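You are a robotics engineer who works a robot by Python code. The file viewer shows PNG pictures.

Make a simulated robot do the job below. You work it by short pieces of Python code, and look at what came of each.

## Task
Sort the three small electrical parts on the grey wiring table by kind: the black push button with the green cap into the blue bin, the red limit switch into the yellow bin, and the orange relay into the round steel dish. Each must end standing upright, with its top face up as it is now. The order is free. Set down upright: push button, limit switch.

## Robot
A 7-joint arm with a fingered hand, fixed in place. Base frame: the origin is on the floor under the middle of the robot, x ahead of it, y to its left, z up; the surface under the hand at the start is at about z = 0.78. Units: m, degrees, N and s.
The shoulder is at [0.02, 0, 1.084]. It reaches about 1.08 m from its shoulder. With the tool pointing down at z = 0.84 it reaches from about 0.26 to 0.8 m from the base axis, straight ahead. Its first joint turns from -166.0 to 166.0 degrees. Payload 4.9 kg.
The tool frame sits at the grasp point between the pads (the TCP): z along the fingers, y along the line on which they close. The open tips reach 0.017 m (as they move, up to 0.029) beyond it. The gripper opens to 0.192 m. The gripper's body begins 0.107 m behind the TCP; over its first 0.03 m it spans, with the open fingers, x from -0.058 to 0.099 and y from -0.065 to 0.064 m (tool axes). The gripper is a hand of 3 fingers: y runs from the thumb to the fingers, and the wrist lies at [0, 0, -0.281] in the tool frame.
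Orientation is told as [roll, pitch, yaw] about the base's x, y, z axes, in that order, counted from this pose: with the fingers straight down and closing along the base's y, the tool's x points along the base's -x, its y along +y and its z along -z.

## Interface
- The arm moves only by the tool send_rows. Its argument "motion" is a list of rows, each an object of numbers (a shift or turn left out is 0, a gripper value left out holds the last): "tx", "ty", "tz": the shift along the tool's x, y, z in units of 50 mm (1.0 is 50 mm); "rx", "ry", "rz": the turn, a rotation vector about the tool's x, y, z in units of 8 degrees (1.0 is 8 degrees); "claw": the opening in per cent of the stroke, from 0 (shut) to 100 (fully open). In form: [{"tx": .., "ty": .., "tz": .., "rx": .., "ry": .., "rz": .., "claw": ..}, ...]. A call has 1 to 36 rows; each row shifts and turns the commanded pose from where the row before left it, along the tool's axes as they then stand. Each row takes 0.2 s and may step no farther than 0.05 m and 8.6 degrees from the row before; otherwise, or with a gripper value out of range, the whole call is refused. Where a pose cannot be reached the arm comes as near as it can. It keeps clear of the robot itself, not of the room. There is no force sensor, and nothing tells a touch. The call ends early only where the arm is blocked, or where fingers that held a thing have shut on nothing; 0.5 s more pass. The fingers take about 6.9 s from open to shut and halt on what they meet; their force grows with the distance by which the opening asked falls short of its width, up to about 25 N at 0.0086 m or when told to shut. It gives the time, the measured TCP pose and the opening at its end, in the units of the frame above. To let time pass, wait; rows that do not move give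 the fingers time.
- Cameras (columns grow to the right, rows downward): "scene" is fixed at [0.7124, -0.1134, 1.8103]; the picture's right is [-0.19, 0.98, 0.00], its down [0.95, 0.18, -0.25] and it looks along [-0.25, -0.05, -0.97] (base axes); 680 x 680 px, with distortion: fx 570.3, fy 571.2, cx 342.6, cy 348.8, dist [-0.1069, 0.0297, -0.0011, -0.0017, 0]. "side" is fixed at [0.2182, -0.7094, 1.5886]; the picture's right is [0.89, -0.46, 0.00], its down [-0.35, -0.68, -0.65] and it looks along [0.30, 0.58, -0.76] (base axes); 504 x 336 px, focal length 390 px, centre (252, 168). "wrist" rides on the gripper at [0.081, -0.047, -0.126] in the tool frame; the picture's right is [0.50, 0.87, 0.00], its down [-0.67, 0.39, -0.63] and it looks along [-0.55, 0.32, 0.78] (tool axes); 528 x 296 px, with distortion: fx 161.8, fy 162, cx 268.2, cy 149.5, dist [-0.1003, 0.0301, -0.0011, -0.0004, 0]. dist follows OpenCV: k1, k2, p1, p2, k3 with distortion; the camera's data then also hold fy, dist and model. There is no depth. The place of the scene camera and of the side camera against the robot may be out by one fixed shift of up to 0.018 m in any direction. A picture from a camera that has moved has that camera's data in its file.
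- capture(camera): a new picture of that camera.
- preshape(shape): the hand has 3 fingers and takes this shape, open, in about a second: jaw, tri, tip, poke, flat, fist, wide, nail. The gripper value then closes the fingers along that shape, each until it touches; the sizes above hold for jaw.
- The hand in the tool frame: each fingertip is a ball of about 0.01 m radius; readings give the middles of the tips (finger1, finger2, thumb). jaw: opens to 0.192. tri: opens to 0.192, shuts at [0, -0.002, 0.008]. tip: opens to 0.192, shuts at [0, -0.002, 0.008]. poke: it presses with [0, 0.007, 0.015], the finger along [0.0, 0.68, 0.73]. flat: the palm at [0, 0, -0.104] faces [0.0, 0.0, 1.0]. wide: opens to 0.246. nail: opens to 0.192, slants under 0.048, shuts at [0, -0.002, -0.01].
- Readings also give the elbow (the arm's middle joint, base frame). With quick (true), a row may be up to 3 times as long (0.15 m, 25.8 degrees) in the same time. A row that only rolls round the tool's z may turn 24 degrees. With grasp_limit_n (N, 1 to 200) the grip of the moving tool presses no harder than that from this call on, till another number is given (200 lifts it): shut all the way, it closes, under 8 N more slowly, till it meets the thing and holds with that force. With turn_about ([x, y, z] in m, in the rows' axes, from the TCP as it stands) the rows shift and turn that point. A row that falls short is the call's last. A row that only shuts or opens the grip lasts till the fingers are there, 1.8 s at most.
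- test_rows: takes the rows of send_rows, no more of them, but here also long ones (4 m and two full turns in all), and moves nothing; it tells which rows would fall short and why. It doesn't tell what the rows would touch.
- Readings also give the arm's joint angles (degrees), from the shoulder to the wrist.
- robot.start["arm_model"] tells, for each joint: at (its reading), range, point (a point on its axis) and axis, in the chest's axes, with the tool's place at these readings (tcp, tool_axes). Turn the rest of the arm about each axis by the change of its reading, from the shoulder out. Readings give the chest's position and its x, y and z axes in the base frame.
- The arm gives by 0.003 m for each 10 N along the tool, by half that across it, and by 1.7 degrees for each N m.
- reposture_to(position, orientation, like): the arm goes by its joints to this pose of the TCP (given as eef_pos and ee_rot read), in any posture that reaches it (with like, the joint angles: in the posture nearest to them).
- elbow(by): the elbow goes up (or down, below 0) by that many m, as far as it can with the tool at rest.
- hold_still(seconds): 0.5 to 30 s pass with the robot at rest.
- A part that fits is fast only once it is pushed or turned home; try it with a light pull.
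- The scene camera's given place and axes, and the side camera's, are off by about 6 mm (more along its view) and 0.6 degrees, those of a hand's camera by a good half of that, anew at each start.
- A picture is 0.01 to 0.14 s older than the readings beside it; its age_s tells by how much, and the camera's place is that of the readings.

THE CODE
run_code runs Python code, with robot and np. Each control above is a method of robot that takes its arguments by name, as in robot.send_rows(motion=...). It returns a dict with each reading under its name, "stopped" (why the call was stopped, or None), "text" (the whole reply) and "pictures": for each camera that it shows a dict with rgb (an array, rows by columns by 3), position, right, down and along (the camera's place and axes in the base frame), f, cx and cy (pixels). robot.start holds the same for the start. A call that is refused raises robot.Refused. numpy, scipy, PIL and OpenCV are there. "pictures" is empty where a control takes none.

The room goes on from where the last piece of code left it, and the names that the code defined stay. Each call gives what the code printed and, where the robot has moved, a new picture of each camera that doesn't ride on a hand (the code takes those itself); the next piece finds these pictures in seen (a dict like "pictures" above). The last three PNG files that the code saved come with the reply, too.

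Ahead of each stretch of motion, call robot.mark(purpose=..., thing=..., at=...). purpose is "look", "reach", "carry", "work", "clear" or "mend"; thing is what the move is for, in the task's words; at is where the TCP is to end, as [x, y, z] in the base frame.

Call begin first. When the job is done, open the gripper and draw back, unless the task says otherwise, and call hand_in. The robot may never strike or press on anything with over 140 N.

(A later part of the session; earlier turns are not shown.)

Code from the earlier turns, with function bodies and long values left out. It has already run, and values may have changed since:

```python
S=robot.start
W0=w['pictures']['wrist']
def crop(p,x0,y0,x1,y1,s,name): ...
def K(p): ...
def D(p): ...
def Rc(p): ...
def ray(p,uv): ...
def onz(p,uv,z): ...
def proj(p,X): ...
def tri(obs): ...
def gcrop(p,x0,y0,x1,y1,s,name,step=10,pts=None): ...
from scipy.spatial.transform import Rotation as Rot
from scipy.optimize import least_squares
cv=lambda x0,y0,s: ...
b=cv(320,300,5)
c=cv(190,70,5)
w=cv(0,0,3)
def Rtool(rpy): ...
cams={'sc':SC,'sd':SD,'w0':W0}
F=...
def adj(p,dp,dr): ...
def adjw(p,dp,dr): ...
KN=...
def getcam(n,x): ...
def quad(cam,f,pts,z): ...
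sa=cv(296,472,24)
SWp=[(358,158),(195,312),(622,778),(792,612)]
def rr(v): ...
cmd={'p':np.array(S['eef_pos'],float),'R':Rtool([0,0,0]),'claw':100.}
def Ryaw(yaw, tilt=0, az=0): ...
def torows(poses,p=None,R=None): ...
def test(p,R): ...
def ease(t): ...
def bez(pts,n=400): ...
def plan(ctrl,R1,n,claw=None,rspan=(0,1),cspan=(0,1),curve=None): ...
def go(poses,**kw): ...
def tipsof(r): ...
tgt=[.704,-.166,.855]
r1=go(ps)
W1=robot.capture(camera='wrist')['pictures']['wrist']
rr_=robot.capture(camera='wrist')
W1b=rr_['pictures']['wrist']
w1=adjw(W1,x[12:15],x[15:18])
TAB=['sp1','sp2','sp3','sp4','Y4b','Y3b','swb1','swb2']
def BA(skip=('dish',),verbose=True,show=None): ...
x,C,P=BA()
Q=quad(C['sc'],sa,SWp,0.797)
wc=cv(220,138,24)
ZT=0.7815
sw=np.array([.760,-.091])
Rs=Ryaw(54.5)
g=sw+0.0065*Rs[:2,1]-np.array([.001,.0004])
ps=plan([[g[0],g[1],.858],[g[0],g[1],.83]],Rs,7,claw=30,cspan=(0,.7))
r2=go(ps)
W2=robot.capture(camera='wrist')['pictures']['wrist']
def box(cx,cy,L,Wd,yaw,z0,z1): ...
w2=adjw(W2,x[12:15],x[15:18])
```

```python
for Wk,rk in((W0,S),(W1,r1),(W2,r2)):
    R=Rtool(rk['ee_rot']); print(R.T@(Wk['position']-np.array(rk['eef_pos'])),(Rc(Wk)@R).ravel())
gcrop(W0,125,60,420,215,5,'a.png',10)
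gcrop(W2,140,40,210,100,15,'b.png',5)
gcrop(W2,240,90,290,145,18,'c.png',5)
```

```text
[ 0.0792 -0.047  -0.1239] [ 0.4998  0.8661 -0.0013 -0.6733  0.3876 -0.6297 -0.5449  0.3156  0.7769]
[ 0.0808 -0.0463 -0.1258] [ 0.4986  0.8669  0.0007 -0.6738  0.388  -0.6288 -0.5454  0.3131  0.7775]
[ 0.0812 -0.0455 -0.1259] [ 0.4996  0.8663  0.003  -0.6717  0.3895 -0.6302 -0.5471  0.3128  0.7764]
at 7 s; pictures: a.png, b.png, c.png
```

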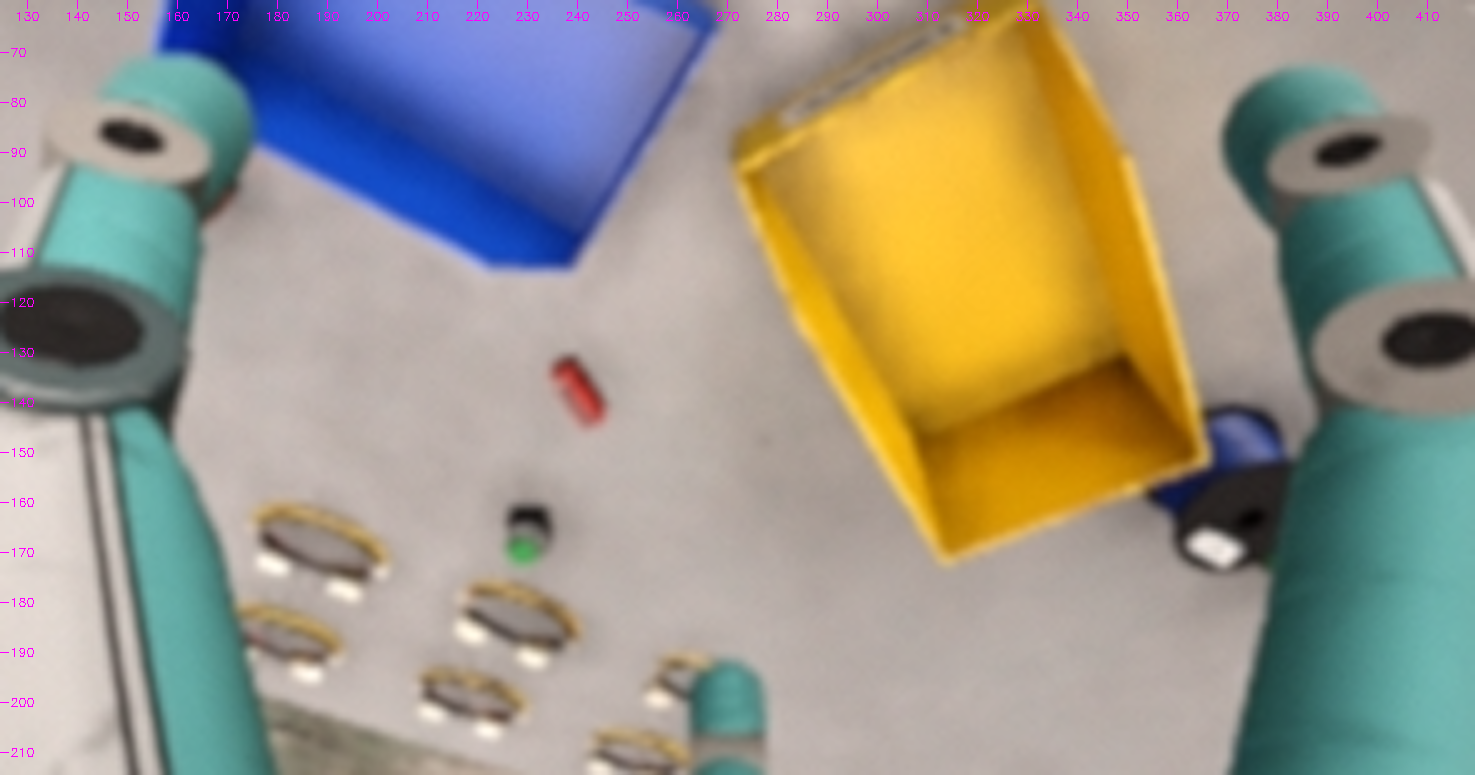

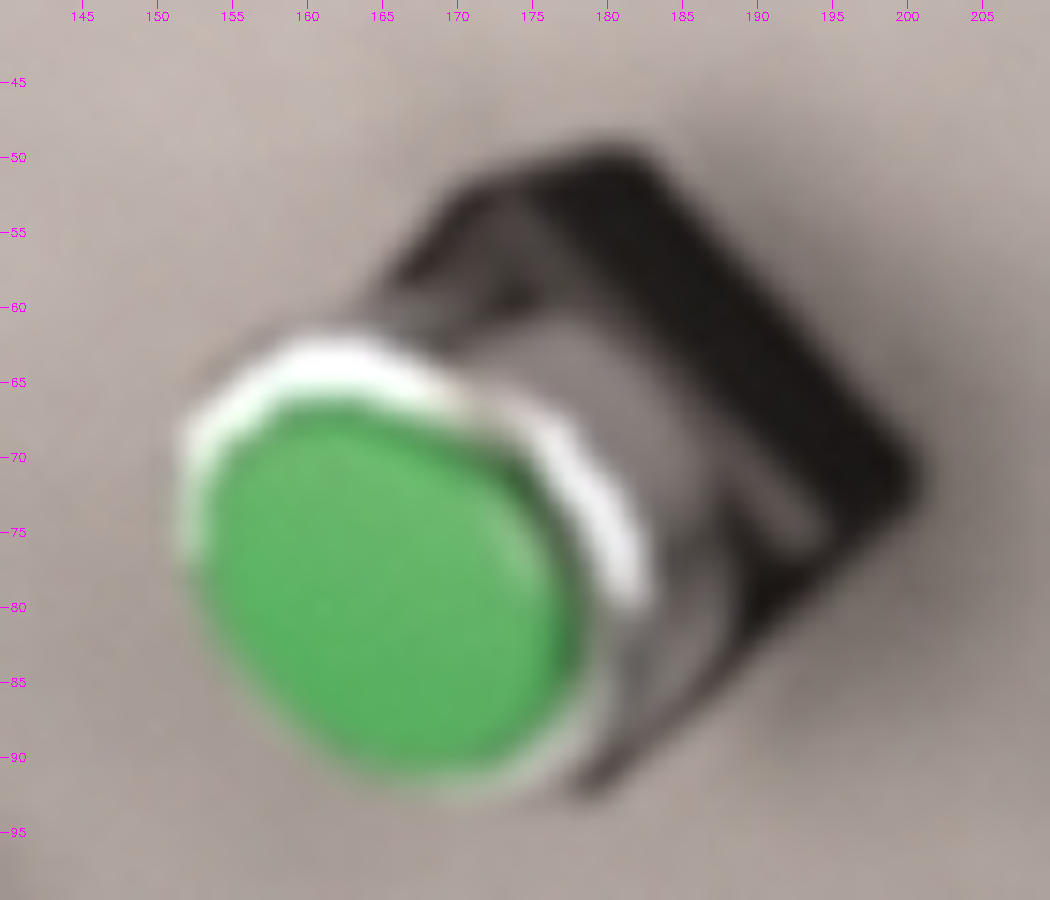

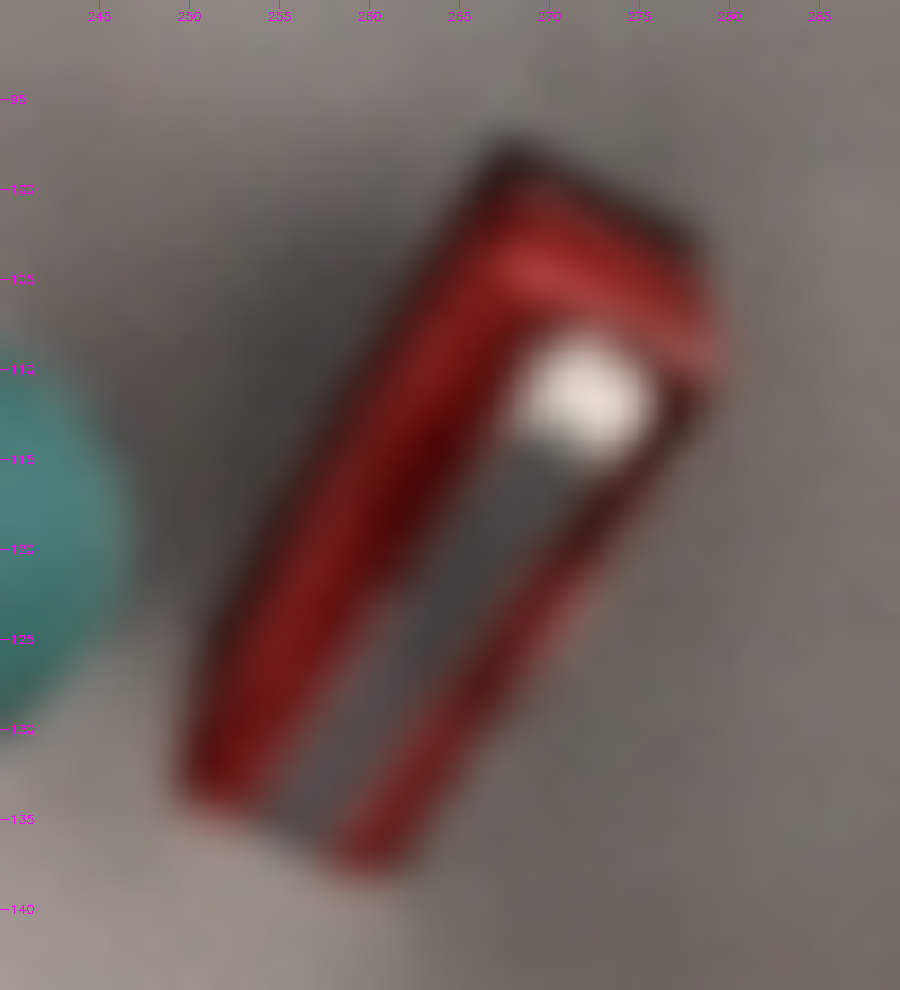

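```python
WT=dict(W0); WT['position']=np.array([0.0808,-0.0467,-0.1257]); WT['right']=np.array([.5,.866,0]); WT['down']=np.array([-.6727,.3884,-.6298]); WT['along']=np.array([-.5454,.3149,.7768])
def wcam(p,R,base=None,img=None):
    b_=WT if base is None else base
    q=dict(b_); q['position']=p+R@b_['position']
    for k in('right','down','along'): q[k]=R@b_[k]
    if img is not None: q['rgb']=img['rgb']
    return q
OFF=np.array([.0016,.0006,-.0008])
def est(Wk,rk,cp,cR):
    R=Rot.from_matrix([cR,Rtool(rk['ee_rot']),Rc(Wk).T@Rc(WT)]).mean().as_matrix()
    pc=Wk['position']-R@WT['position']; print('offs',np.array(rk['eef_pos'])-cp,pc-cp)
    return (pc+np.array(rk['eef_pos'])+cp+OFF)/3,R
E={}
E['w0']=est(W0,S,np.array(S['eef_pos']),Ryaw(0));E['w1']=est(W1,r1,np.array(tgt),Rs);E['w2']=est(W2,r2,cmd['p'],Rs)
for n,Wk in(('w0',W0),('w1',W1),('w2',W2)): cams[n]=wcam(*E[n],img=Wk)
cams['t']=WT
KN+= [('t',np.array([.0328,.019,.008]),(309.3,119.5)),('t',np.array([-.0328,.019,.008]),(271,165.5)),('t',np.array([0,-.0382,.008]),(234.8,119.2)),
 ('t',np.array([.0915,.053,.008]),(383.5,87.3)),('t',np.array([-.0915,.053,.008]),(269.9,198.6)),('t',np.array([0,-.106,.008]),(160,85))]
F['cap']['w2']=(165,79); F['sp4']['w2']=(318.3,142.1); F['Y3b']['w2']=(342.5,181)
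F['swb1']['w2']=(267.4,96.4);F['swb2']['w2']=(278.8,102.5);F['swt']['w2']=(248.8,133.8);F['swdot']['w2']=(272.2,111.7)
x,C,P=BA()
for n,X,uv in KN: print(n,np.round(proj(C[n],X)[0]-uv,1))
ZT=x[18]
Q=quad(C['w2'],lambda u,v:(u,v),[(267.4,96.4),(278.8,102.5),(250.4,125.3)],ZT)
Q2=quad(C['w2'],lambda u,v:(u,v),[(267.3,102.8),(280.3,109.2),(261,139.3),(248.8,133.8)],ZT+.018)
p_,R_=E['w2']
print('in tool',R_.T@((Q[1]+Q[2])/2-p_),R_.T@(Q2.mean(0)-p_))
# knuckles in the tool frame
def onplane(cam,uv,n,d0):
    o,d=ray(cam,uv);n=np.array(n);return o+d*(d0-o@n)/(d@n)
print('thumb hub',onplane(C['t'],(168.3,128),[1,0,0],.012),onplane(C['t'],(146.5,130),[1,0,0],.006),onplane(C['t'],(221,118),[1,0,0],.012))
```

```text
offs [0. 0. 0.] [ 0.0015 -0.0003 -0.0018]
offs [ 0.0021  0.0009 -0.0015] [ 0.0018  0.0009 -0.0016]
offs [0.002  0.001  0.0006] [0.001  0.0013 0.0008]
[[-0.015  -0.0054 -0.0147 -0.0044 -0.013  -0.0029]
 [-0.0102  0.002  -0.007  -0.0005  0.0027  0.0049]
 [-0.0028 -0.0005  0.0031 -0.004   0.0002 -0.004 ]] [[-0.0005  0.0001  0.0005  0.0005  0.0002  0.0014]
 [-0.0002  0.0002 -0.0001  0.0003  0.0004  0.0003]
 [-0.0004 -0.0001 -0.0001 -0.0002  0.0005 -0.0004]] table 0.7792367653957191 0.001646375671566443
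B1 [ 0.4736 -0.3999  0.8568] [0.0013 0.0013 0.002 ] {'sc': [0.1, 0.2], 'sd': [0.0, -0.0], 'w0': [-0.2, -0.3]}
B2 [ 0.6112 -0.4063  0.8586] [0.0013 0.0013 0.0022] {'sc': [-0.1, 0.0], 'sd': [-0.1, -0.0]}
B3 [ 0.4822 -0.2024  0.8175] [0.0013 0.001  0.0016] {'sc': [0.2, -0.2], 'sd': [0.3, 0.3], 'w0': [0.1, 1.3], 'w1': [0.0, -0.1]}
B4 [ 0.6202 -0.2088  0.8171] [0.0011 0.0011 0.0021] {'sc': [-0.8, 0.3], 'sd': [-0.7, 0.4], 'w0': [0.2, 0.3], 'w1': [0.1, 0.3]}
B5 [ 0.4817 -0.2411  0.8606] [0.0011 0.0012 0.0021] {'sc': [-0.4, 0.2], 'sd': [-0.3, -0.1], 'w0': [0.4, 0.0]}
B6 [ 0.6178 -0.248   0.8581] [0.001  0.0008 0.0015] {'sc': [0.3, 0.0], 'sd': [-0.1, -0.1], 'w0': [-0.7, -0.1], 'w1': [-0.0, -0.1]}
Y1 [ 0.3995 -0.0947  0.8348] [0.0014 0.0014 0.0018] {'sc': [-0.5, 0.0], 'sd': [0.1, -0.6], 'w0': [0.7, -0.9], 'w1': [-0.2, 0.1]}
Y2 [0.5145 0.1114 0.8947] [0.0016 0.0021 0.0035] {'sc': [-0.1, 0.1], 'w0': [0.6, -0.1]}
Y3 [0.6432 0.0423 0.888 ] [0.0013 0.0017 0.0025] {'sc': [-0.0, 0.1], 'sd': [-0.4, -0.2], 'w0': [-0.7, -0.2]}
Y4 [ 0.5281 -0.1662  0.8344] [0.0015 0.0012 0.0017] {'sd': [-0.5, 0.0], 'w0': [-0.4, 0.9], 'w1': [0.0, -0.1]}
Y5 [ 0.4249 -0.0472  0.8896] [0.0013 0.0013 0.0016] {'sc': [0.1, 0.0], 'sd': [0.1, -0.5], 'w0': [-0.2, -0.9], 'w1': [0.0, -0.1]}
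cap [ 0.8379 -0.1514  0.8165] [0.0016 0.0012 0.0024] {'sc': [0.1, 0.0], 'sd': [0.2, -0.2], 'w0': [0.4, 0.5], 'w2': [0.1, -0.3]}
relay [ 0.6958 -0.4043  0.8163] [0.0015 0.0014 0.0024] {'sc': [0.0, -0.0], 'sd': [0.0, 0.0]}
sp1 [ 0.403  -0.4459  0.7792] [0.0018 0.0018 0.0017] {'sc': [0.2, -0.2], 'sd': [0.4, -0.0]}
sp2 [ 0.3696 -0.1218  0.7792] [0.0015 0.0014 0.0017] {'sc': [0.1, 0.1], 'sd': [0.2, 0.1], 'w0': [0.2, 0.2], 'w1': [0.2, -0.0]}
sp3 [ 0.7511 -0.2786  0.7792] [0.0015 0.0012 0.0017] {'sc': [-0.0, 0.0], 'sd': [-0.1, 0.0]}
sp4 [ 0.6929 -0.0428  0.7791] [0.0013 0.0017 0.0017] {'w1': [-0.4, 0.2], 'sd': [0.3, -0.0], 'w2': [0.7, 0.1]}
Y4b [ 0.5288 -0.1666  0.7793] [0.0013 0.0013 0.0017] {'w1': [-0.2, 0.2], 'sd': [-0.0, 0.6]}
Y3b [0.6439 0.0435 0.7793] [0.0013 0.0017 0.0017] {'w1': [0.1, 0.1], 'sc': [0.0, -0.1], 'w2': [-0.3, -0.3]}
swb1 [ 0.7565 -0.112   0.7793] [0.0012 0.0013 0.0017] {'w1': [0.6, -0.0], 'sd': [0.1, 0.3], 'w2': [-0.3, 0.2]}
swb2 [ 0.7439 -0.1037  0.7792] [0.0012 0.0013 0.0017] {'w1': [-0.0, 0.1], 'sd': [0.3, 0.1], 'w2': [0.2, 0.1]}
swt [ 0.7812 -0.0771  0.7975] [0.0013 0.0015 0.0022] {'w1': [-0.2, -0.3], 'sd': [-0.2, -0.2], 'sc': [-0.0, -0.1], 'w2': [-0.1, 0.1]}
swdot [ 0.752  -0.1045  0.8022] [0.0012 0.0019 0.0027] {'w1': [0.1, 0.0], 'sd': [0.1, 0.0], 'w2': [-0.0, 0.0]}
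sc [-0.  -0.4]
sc [ 0.4 -1.2]
sd [1.1 0.1]
sd [0.1 0.4]
sd [-1.1 -0.5]
sd [-0.5  0.1]
t [-2.2  1.3]
t [-0.3 -0.6]
t [0.6 1.1]
t [-0.8 -1.3]
t [0.2 0.5]
t [ 0.2 -0.5]
 centre [ 0.7603 -0.0979  0.7792]
   [ 0.7562 -0.1122  0.7792] 0.0147 145.6
   [ 0.7441 -0.1039  0.7792] 0.0452 35.7
   [ 0.7808 -0.0775  0.7792] 0.0425 -125.4
 centre [ 0.7622 -0.0903  0.7972]
   [ 0.7562 -0.1124  0.7972] 0.0152 147.1
   [ 0.7434 -0.1041  0.7972] 0.0439 55.8
   [ 0.7681 -0.0679  0.7972] 0.0159 -34.9
   [ 0.7812 -0.077   0.7972] 0.0434 -125.2
in tool [-0.0009 -0.0083  0.0509] [-0.0011 -0.0079  0.0329]
thumb hub [ 0.012  -0.0731 -0.0501] [ 0.006  -0.0833 -0.0518] [ 0.012  -0.0502 -0.0181]
at 7 s; pictures: none, as the robot has not moved
```

```python
ZT=0.7795
g=cmd['p']+Rs@np.array([-.001,-.0018,0]); g[2]=.8008
robot.mark(purpose='reach',thing='red limit switch',at=g.tolist())
r3=go(plan([[g[0],g[1],.82],g],Rs,5,claw=26,cspan=(.2,1)))
W3=robot.capture(camera='wrist')['pictures']['wrist']
E['w3']=est(W3,r3,cmd['p'],Rs); w3=wcam(*E['w3'],base=C['t'])
gcrop(W3,205,80,335,190,9,'a.png',10,pts=np.r_[proj(w3,box(.7623,-.0905,.043,.015,55,ZT,ZT+.018)),proj(C['t'],r3['fingertips'])])
```

```text
time_s: 8.7
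eef_pos: [0.7568, -0.0869, 0.7989]
ee_rot: [0.3, -0.1, 54.3]
opening: 0.0494
shape: jaw
fingertips: [[0.0298, 0.0167, 0.0083], [-0.0301, 0.017, 0.008], [-0.0001, -0.0351, 0.0081]]
joint angles: [1.5, 59.0, 8.1, 46.1, 0.1, 66.9, -145.8]
elbow: [0.3559, -0.0098, 1.2106]
joints allow a turn about the tool's z of: [310.0, -20.0]
chest position: [0.0011, 0.0009, 1.0835]
chest axes: [[1.0, 0.0004, -0.0001], [-0.0004, 1.0, 0.0], [0.0001, 0.0, 1.0]]
stopped None cmd [ 0.7558 -0.0879  0.8008] [ 0.   0.  54.5]
offs [ 0.001   0.001  -0.0019] [ 0.0003  0.0013 -0.0018]
at 9 s; pictures: scene, side, a.png
```

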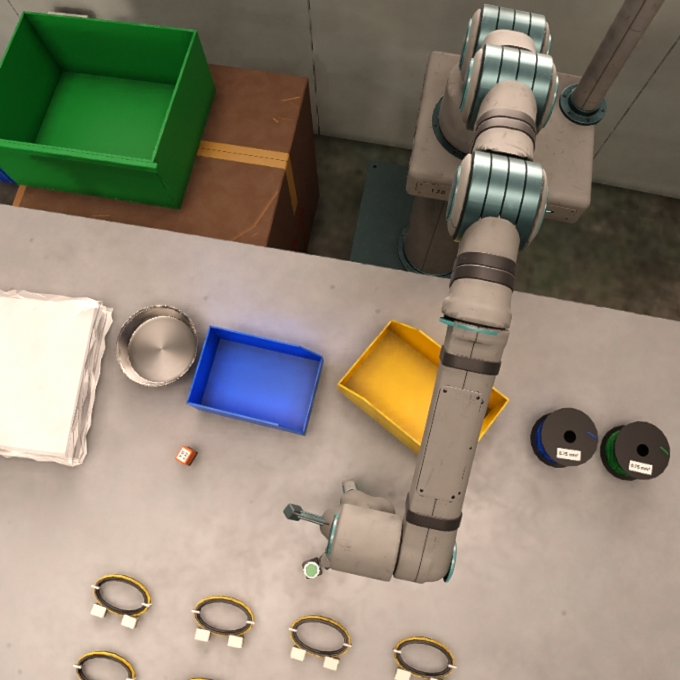

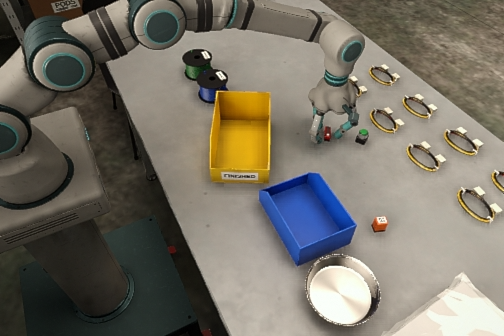

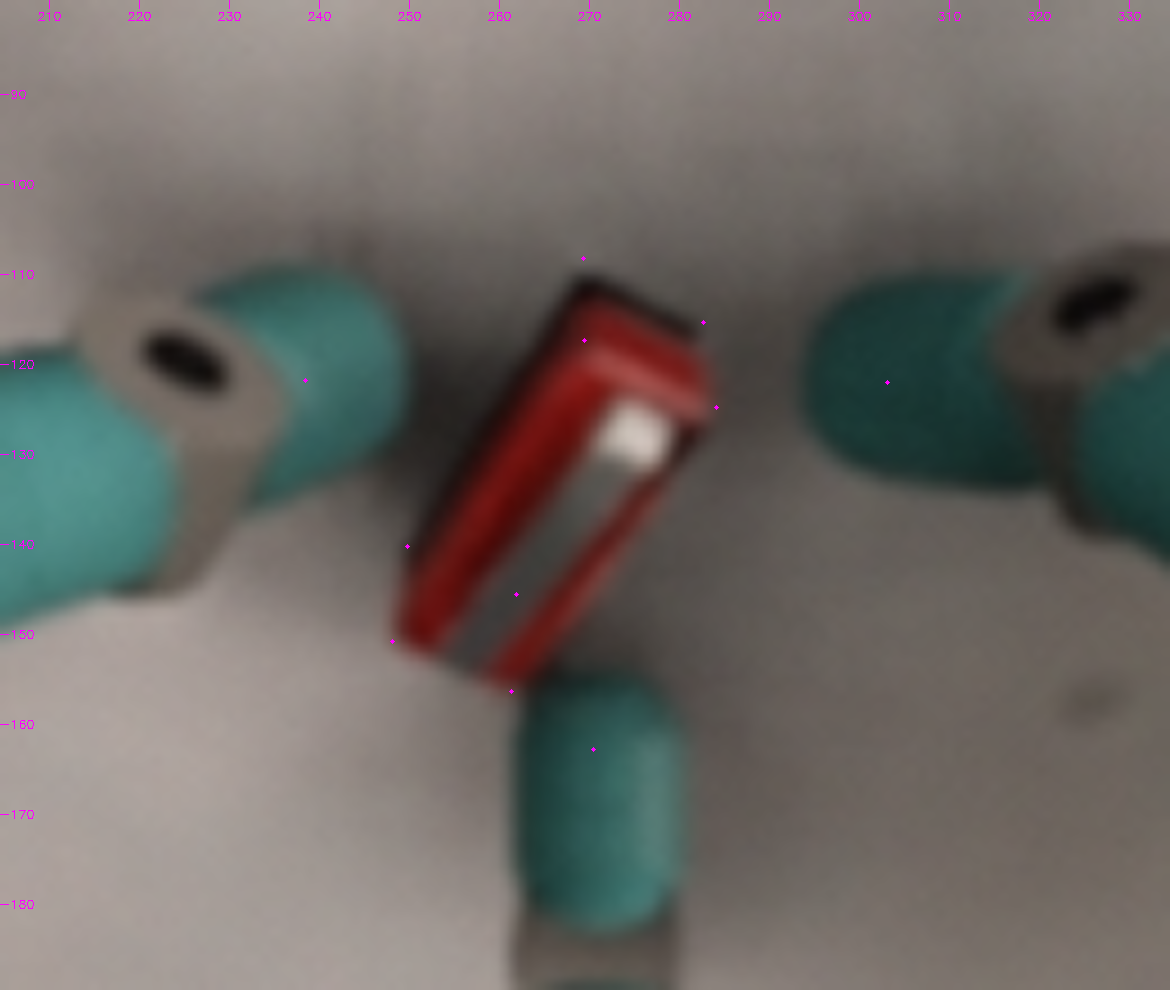

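```python
def grip(cl,n=1,**kw): return go([(cmd['p'],cmd['R'],cl)]*n,**kw)
r4=grip(0,1,grasp_limit_n=7)
W4=robot.capture(camera='wrist')['pictures']['wrist']
gcrop(W4,205,80,335,190,9,'a.png',10,pts=np.r_[proj(w3,box(.7623,-.0905,.043,.015,55,ZT,ZT+.018)),proj(C['t'],r4['fingertips'])])
gcrop(W4,100,70,450,296,4,'b.png',10)
SD4=robot.capture(camera='side')['pictures']['side']; SC4=robot.capture(camera='scene')['pictures']['scene']
gcrop(SD4,295,85,385,160,11,'c.png',10,pts=proj(C['sd'],tipsof(r4)))
```

```text
time_s: 10.6
eef_pos: [0.7567, -0.0869, 0.7991]
ee_rot: [0.3, -0.1, 54.3]
opening: 0.0192
shape: jaw
fingertips: [[0.0122, 0.0106, 0.0054], [-0.0101, 0.0097, 0.0066], [0.0003, -0.0213, 0.0084]]
joint angles: [1.5, 59.0, 8.1, 46.1, 0.1, 66.9, -145.8]
elbow: [0.3559, -0.0098, 1.2106]
joints allow a turn about the tool's z of: [310.0, -20.0]
chest position: [0.0011, 0.0009, 1.0835]
chest axes: [[1.0, 0.0004, -0.0001], [-0.0004, 1.0, 0.0], [0.0001, 0.0, 1.0]]
stopped None cmd [ 0.7558 -0.0879  0.8008] [ 0.   0.  54.5]
at 11 s; pictures: scene, side, a.png, b.png, c.png
```

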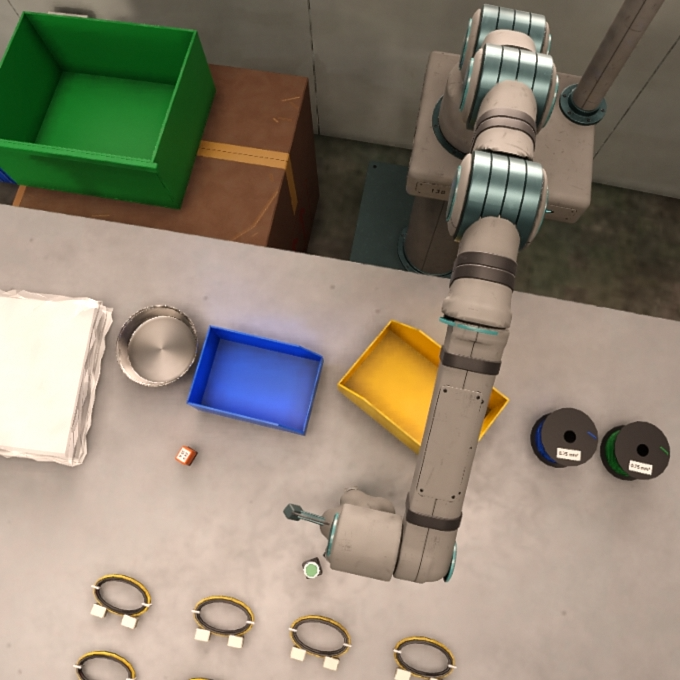

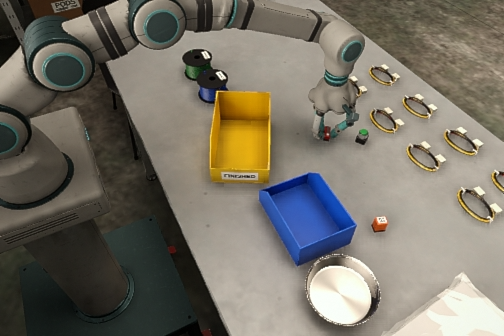

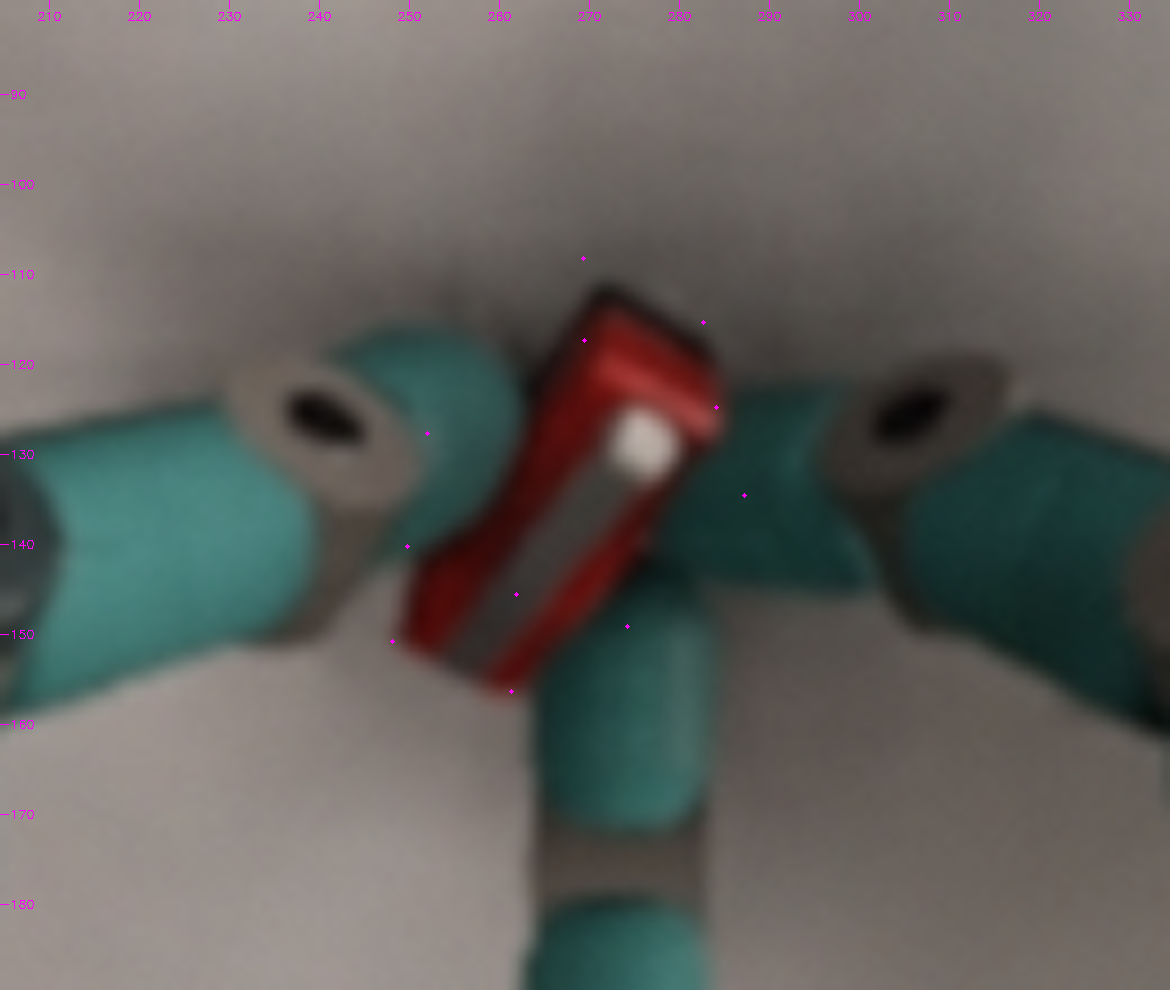

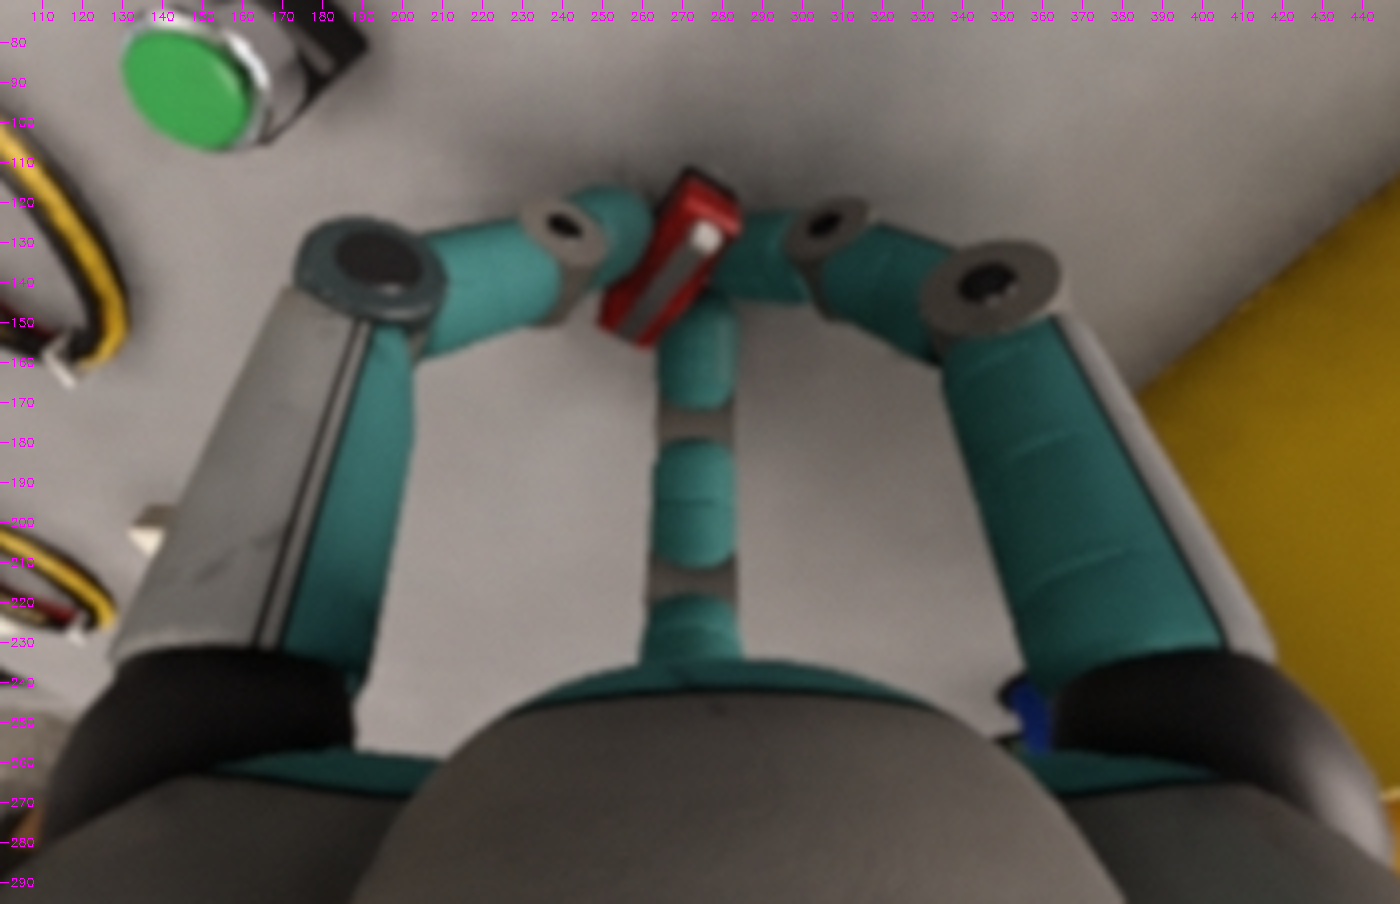

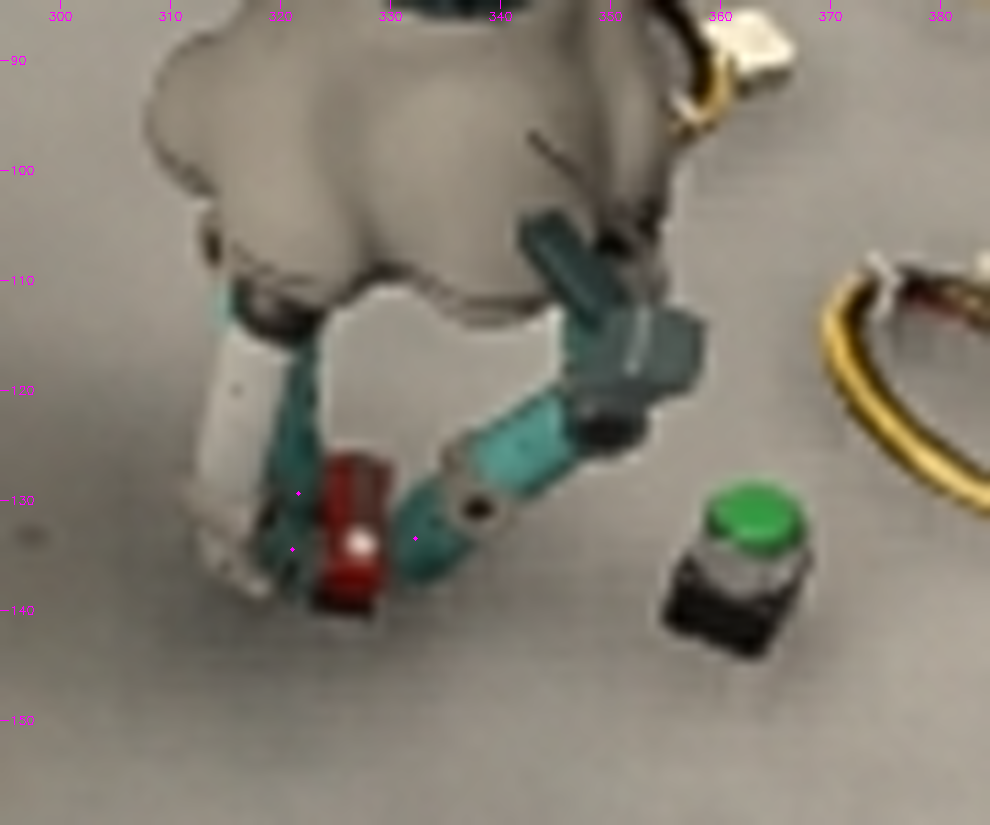

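```python
T=C['t']
print('closed thumb',onplane(T,(194.5,134.5),[1,0,0],.012),onplane(T,(172.8,137),[1,0,0],.011),onplane(T,(170,141),[1,0,0],.004))
print('r38 thumb',onplane(T,(168.3,128),[1,0,0],.012),onplane(T,(146.5,130),[1,0,0],.011),onplane(T,(144,137),[1,0,0],.004))
tn=[.5,-.866,0]
print('closed f1',onplane(T,(346.5,140.5),tn,.011),onplane(T,(365,137),tn,.010))
print('r38 f1',onplane(T,(373.5,131),tn,.011),onplane(T,(394.5,129),tn,.010),onplane(T,(397,137),tn,.004))
print('f2 hub width',onplane(T,(260.8,222),[0,0,1],-.05),onplane(T,(281.5,222),[0,0,1],-.05))
print('yellow inner corner',tri([(C['sc'],b(860,541)),(C['sd'],c(153,250)),(C['w0'],(350,130.3))]))
print('yellow inner corner2',tri([(C['sd'],c(388,250)),(C['w0'],(307.5,145.5))]))
for z in(.780,.782,.784,.786): print(z,'Y',onz(C['sd'],c(270,250),z),onz(C['sc'],b(350,146),z),'B',onz(C['w1'],(460,62.5),z),onz(C['w0'],w(558,58),z))
ub=np.array([np.cos(np.radians(61.2)),np.sin(np.radians(61.2))]);vb=np.array([-ub[1],ub[0]]);YC=np.array([.5213,-.0268])
for k in('Y1','Y2','Y3','Y4','Y5','Y3b','Y4b'): print(k,(P[k][:2]-YC)@ub,(P[k][:2]-YC)@vb)
for z in(.780,.782,.784,.786): print(z,(onz(C['w1'],(450,147),z)[:2]-YC)@vb,(onz(C['sd'],c(270,250),z)[:2]-YC)@ub,(onz(C['sc'],b(605,343),z)[:2]-YC)@vb)
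```

```text
closed thumb [ 0.012  -0.0596 -0.0465] [ 0.011  -0.0686 -0.0542] [ 0.004  -0.0705 -0.0509]
r38 thumb [ 0.012  -0.0731 -0.0501] [ 0.011  -0.0809 -0.0568] [ 0.004  -0.0825 -0.0554]
closed f1 [ 0.0539  0.0184 -0.048 ] [ 0.0619  0.0242 -0.0501]
r38 f1 [ 0.067   0.026  -0.0492] [ 0.0745  0.0315 -0.0529] [ 0.0722  0.0371 -0.0534]
f2 hub width [-0.0541  0.0201 -0.05  ] [-0.0442  0.0372 -0.05  ]
yellow inner corner (array([0.5142, 0.1107, 0.785 ]), [array([-0.42,  0.83]), array([-0.26, -0.92]), array([-0.12, -0.9 ])])
yellow inner corner2 (array([0.6243, 0.0226, 0.8053]), [array([-0.78,  0.51]), array([-0.47,  0.72])])
0.78 Y [0.5779 0.0797 0.78  ] [ 0.4002 -0.0935  0.78  ] B [ 0.4818 -0.204   0.78  ] [ 0.4945 -0.3985  0.78  ]
0.782 Y [0.577  0.0777 0.782 ] [ 0.4008 -0.0935  0.782 ] B [ 0.484  -0.2045  0.782 ] [ 0.4941 -0.3977  0.782 ]
0.784 Y [0.576  0.0758 0.784 ] [ 0.4014 -0.0936  0.784 ] B [ 0.4862 -0.2051  0.784 ] [ 0.4938 -0.397   0.784 ]
0.786 Y [0.5751 0.0738 0.786 ] [ 0.402  -0.0936  0.786 ] B [ 0.4885 -0.2056  0.786 ] [ 0.4934 -0.3962  0.786 ]
Y1 -0.11816791320093205 0.07399138965743117
Y2 0.11781290894969892 0.07248555498940701
Y3 0.11930314712644662 -0.07354011546523821
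Y4 -0.1188752591165113 -0.07314420036277171
Y5 -0.06434911566443786 0.07463686522746543
Y3b 0.12069996506667872 -0.07357151833305609
Y4b -0.11888949700349422 -0.07396666664316964
0.78 0.07791807553091847 0.12056931374366643 0.07477492548806203
0.782 0.07440392665470973 0.1184037157745429 0.07423656597890925
0.784 0.070889777778501 0.1162381178054195 0.07369820646975644
0.786 0.06737562890229232 0.114072519836296 0.07315984696060371
at 11 s; pictures: none, as the robot has not moved
```

```python
OFF=np.array([.0012,.0009,-.001])
yp=YC+0.012*vb-OFF[:2]; Ry=Ryaw(61.3); p0=cmd['p'].copy(); zgs=p0[2]
ps=plan([[p0[0],p0[1],.93],[p0[0],p0[1],.98],[yp[0],yp[1],1.0],[yp[0],yp[1],.96],[yp[0],yp[1],.872]],Ry,18,rspan=(.15,.8))
for q,_,_ in ps: print(q,round((q[:2]-YC)@vb+.0745,3))
print(robot.test_rows(motion=torows(ps))['text'])
assert all(q[2]>.93 for q,_,_ in ps if abs((q[:2]-YC)@vb+.0745)<.05)
robot.mark(purpose='carry',thing='red limit switch',at=[float(yp[0]),float(yp[1]),.804])
r5=go(ps)
W5=robot.capture(camera='wrist')['pictures']['wrist']
E['w5']=est(W5,r5,cmd['p'],cmd['R']); w5=wcam(*E['w5'],base=C['t'])
gcrop(W5,205,80,335,190,9,'a.png',10,pts=np.r_[proj(w3,box(.7623,-.0905,.043,.015,55,ZT,ZT+.018)),proj(C['t'],r5['fingertips'])])
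gcrop(W5,0,0,528,296,3,'b.png',20,pts=proj(w5,box(*YC,.234,.144,61.2,.783,.889)[[0,1,2,3,4,5]]))
```

```text
[ 0.7558 -0.0879  0.8041] -0.16
[ 0.7557 -0.0879  0.8137] -0.16
[ 0.7555 -0.0878  0.8296] -0.16
[ 0.7544 -0.0875  0.851 ] -0.159
[ 0.7503 -0.0864  0.8771] -0.155
[ 0.7395 -0.0835  0.9055] -0.144
[ 0.7184 -0.0779  0.9313] -0.123
[ 0.6889 -0.0699  0.9503] -0.093
[ 0.6548 -0.0608  0.9621] -0.059
[ 0.6192 -0.0513  0.9677] -0.023
[ 0.5844 -0.0419  0.9673] 0.012
[ 0.5525 -0.0334  0.9601] 0.044
[ 0.5274 -0.0267  0.9442] 0.069
[ 0.5143 -0.0232  0.9218] 0.082
[ 0.5104 -0.0221  0.9007] 0.086
[ 0.5097 -0.0219  0.8849] 0.087
[ 0.5096 -0.0219  0.8753] 0.087
[ 0.5096 -0.0219  0.872 ] 0.087
every row is in reach
fingertips at the last pose, as now bent (base frame): [[0.497, -0.027, 0.866], [0.508, -0.008, 0.865], [0.53, -0.032, 0.863]]
time_s: 14.7
eef_pos: [0.5124, -0.0233, 0.8692]
ee_rot: [0.1, 0.0, 61.5]
opening: 0.0201
shape: jaw
fingertips: [[0.0122, 0.0106, 0.0054], [-0.0109, 0.0098, 0.0055], [0.0003, -0.0213, 0.0084]]
joint angles: [-5.2, 6.3, 23.8, 101.3, 0.2, 48.7, -146.4]
elbow: [0.1666, 0.0089, 1.4015]
joints allow a turn about the tool's z of: [310.0, -20.0]
chest position: [0.0011, 0.0009, 1.0835]
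chest axes: [[1.0, 0.0004, -0.0001], [-0.0004, 1.0, 0.0], [0.0001, 0.0, 1.0]]
stopped None cmd [ 0.5096 -0.0219  0.872 ] [ 0.   0.  61.3]
offs [ 0.0028 -0.0014 -0.0028] [ 0.002  -0.0003 -0.0021]
at 15 s; pictures: scene, side, a.png, b.png
```

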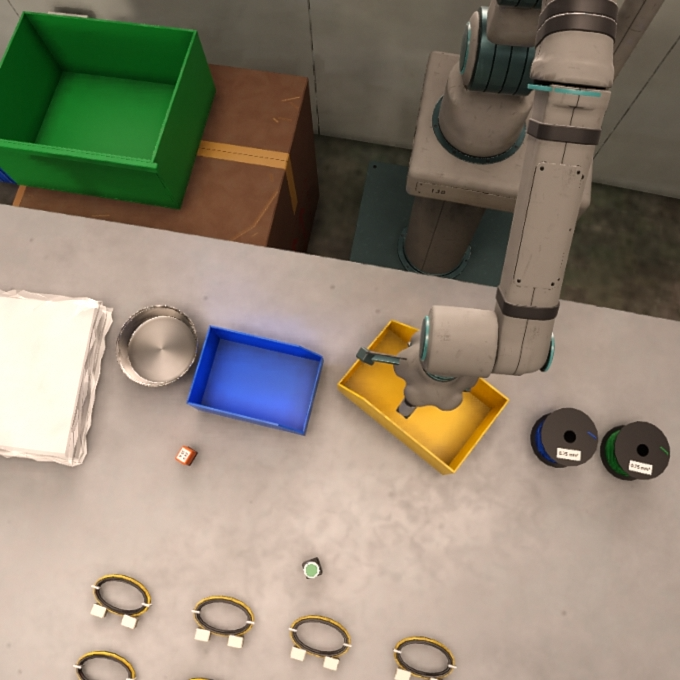

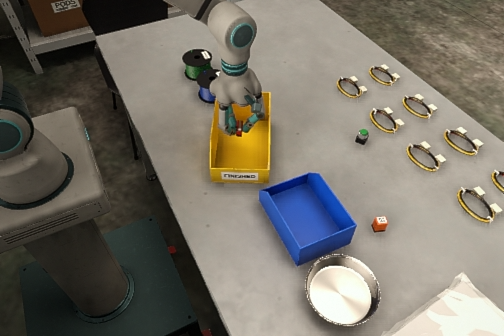

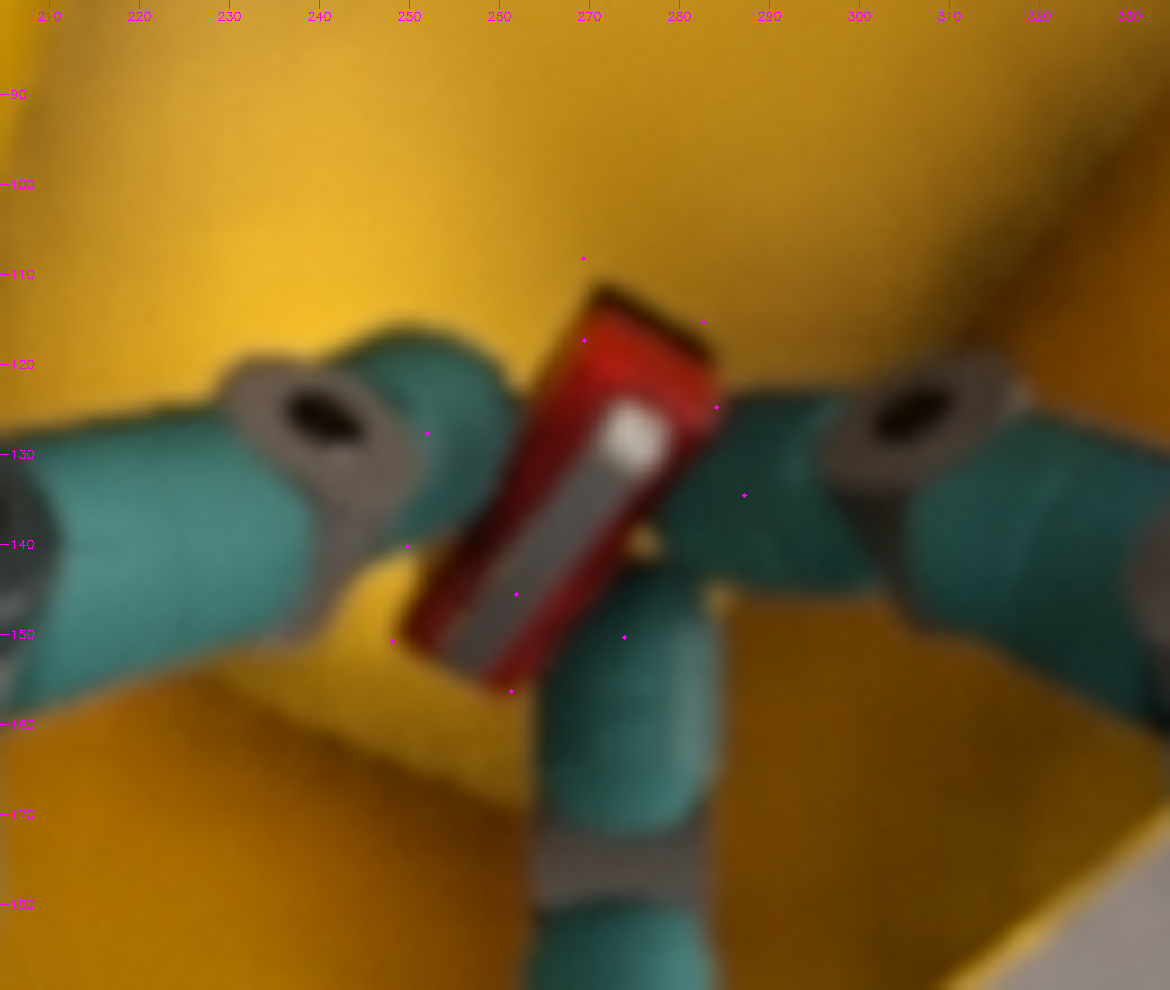

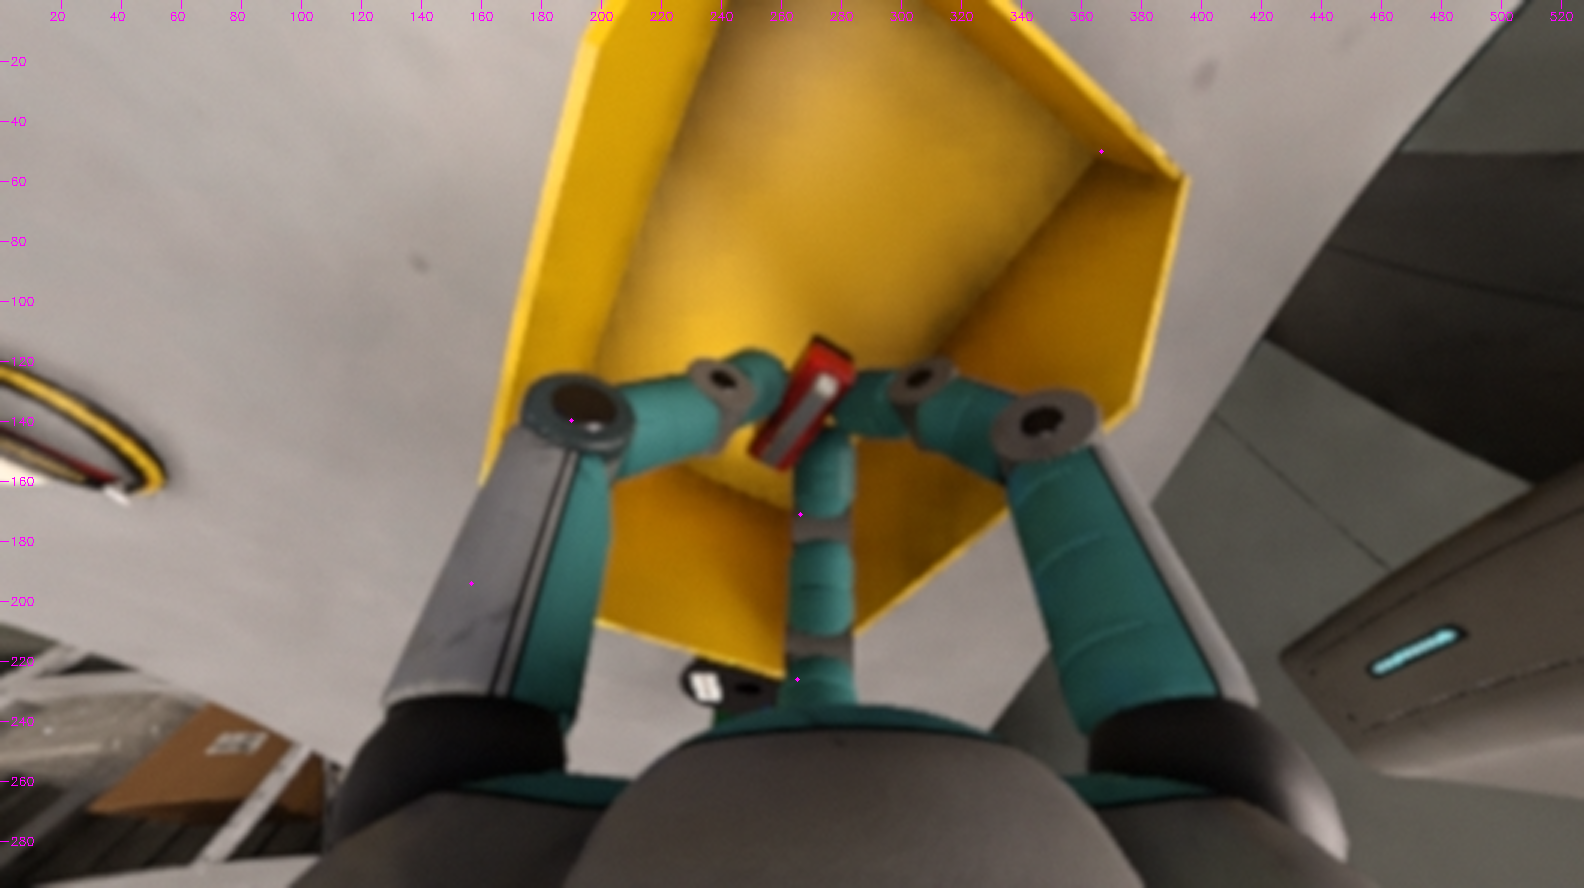

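```python
p_,R_=E['w5']
for uv in[(199.5,15),(185.5,70),(170,130),(376,134),(320,182),(300,198)]: print('rim',R_.T@(onz(w5,uv,.889)-p_))
for z in(.780,.783,.786):
    print(z,[np.round((R_.T@(onz(w5,uv,z)-p_))[1],4) for uv in[(241,2),(221,58),(199,120),(365,52),(340,81),(312,114)]])
print(onz(w5,(139.3,87.3),.7795),P['sp4'],onz(w5,(401.3,24.3),.7795),P['sp2'])
print(p_,E['w3'][0])
```

```text
rim [ 0.0639 -0.0813 -0.0192]
rim [ 0.0332 -0.0811 -0.0192]
rim [-0.0173 -0.082  -0.0191]
rim [ 0.0617  0.0608 -0.0189]
rim [-0.006   0.0608 -0.0188]
rim [-0.0384  0.0603 -0.0188]
0.78 [np.float64(-0.082), np.float64(-0.0807), np.float64(-0.0802), np.float64(0.0631), np.float64(0.0616), np.float64(0.0604)]
0.783 [np.float64(-0.0815), np.float64(-0.0802), np.float64(-0.0798), np.float64(0.0615), np.float64(0.0601), np.float64(0.0588)]
0.786 [np.float64(-0.081), np.float64(-0.0798), np.float64(-0.0793), np.float64(0.0599), np.float64(0.0585), np.float64(0.0573)]
[ 0.6911 -0.0434  0.7795] [ 0.6929 -0.0428  0.7791] [ 0.3709 -0.1206  0.7795] [ 0.3696 -0.1218  0.7792]
[ 0.5116 -0.0222  0.87  ] [ 0.7567 -0.0869  0.7993]
at 15 s; pictures: none, as the robot has not moved
```

```python
g=cmd['p']+np.r_[0.005*vb,0]; g[2]=.8038
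robot.mark(purpose='carry',thing='red limit switch',at=g.tolist())
r6=go(plan([[g[0],g[1],.86],[g[0],g[1],.84],g],Ry,8))
W6=robot.capture(camera='wrist')['pictures']['wrist']
E['w6']=est(W6,r6,cmd['p'],cmd['R']); w6=wcam(*E['w6'],base=C['t'])
gcrop(W6,205,80,335,190,9,'a.png',10,pts=np.r_[proj(w3,box(.7623,-.0905,.043,.015,55,ZT,ZT+.018)),proj(C['t'],r6['fingertips'])])
gcrop(W6,0,0,528,296,3,'b.png',20,pts=proj(w6,box(*YC,.232,.142,61.2,.783,.889)[[0,1,2,3,4,5]]))
```

```text
time_s: 16.8
eef_pos: [0.5066, -0.0182, 0.8026]
ee_rot: [0.1, 0.0, 61.5]
opening: 0.0201
shape: jaw
fingertips: [[0.0122, 0.0106, 0.0054], [-0.0109, 0.0098, 0.0055], [0.0003, -0.0213, 0.0084]]
joint angles: [-5.6, 11.0, 27.5, 100.8, 0.2, 40.7, -146.1]
elbow: [0.1968, 0.0181, 1.3793]
joints allow a turn about the tool's z of: [310.0, -20.0]
chest position: [0.0011, 0.0009, 1.0835]
chest axes: [[1.0, 0.0004, -0.0001], [-0.0004, 1.0, 0.0], [0.0001, 0.0, 1.0]]
stopped None cmd [ 0.5052 -0.0195  0.8038] [ 0.   0.  61.3]
offs [ 0.0014  0.0013 -0.0012] [ 0.0016 -0.0006 -0.0013]
at 17 s; pictures: scene, side, a.png, b.png
```

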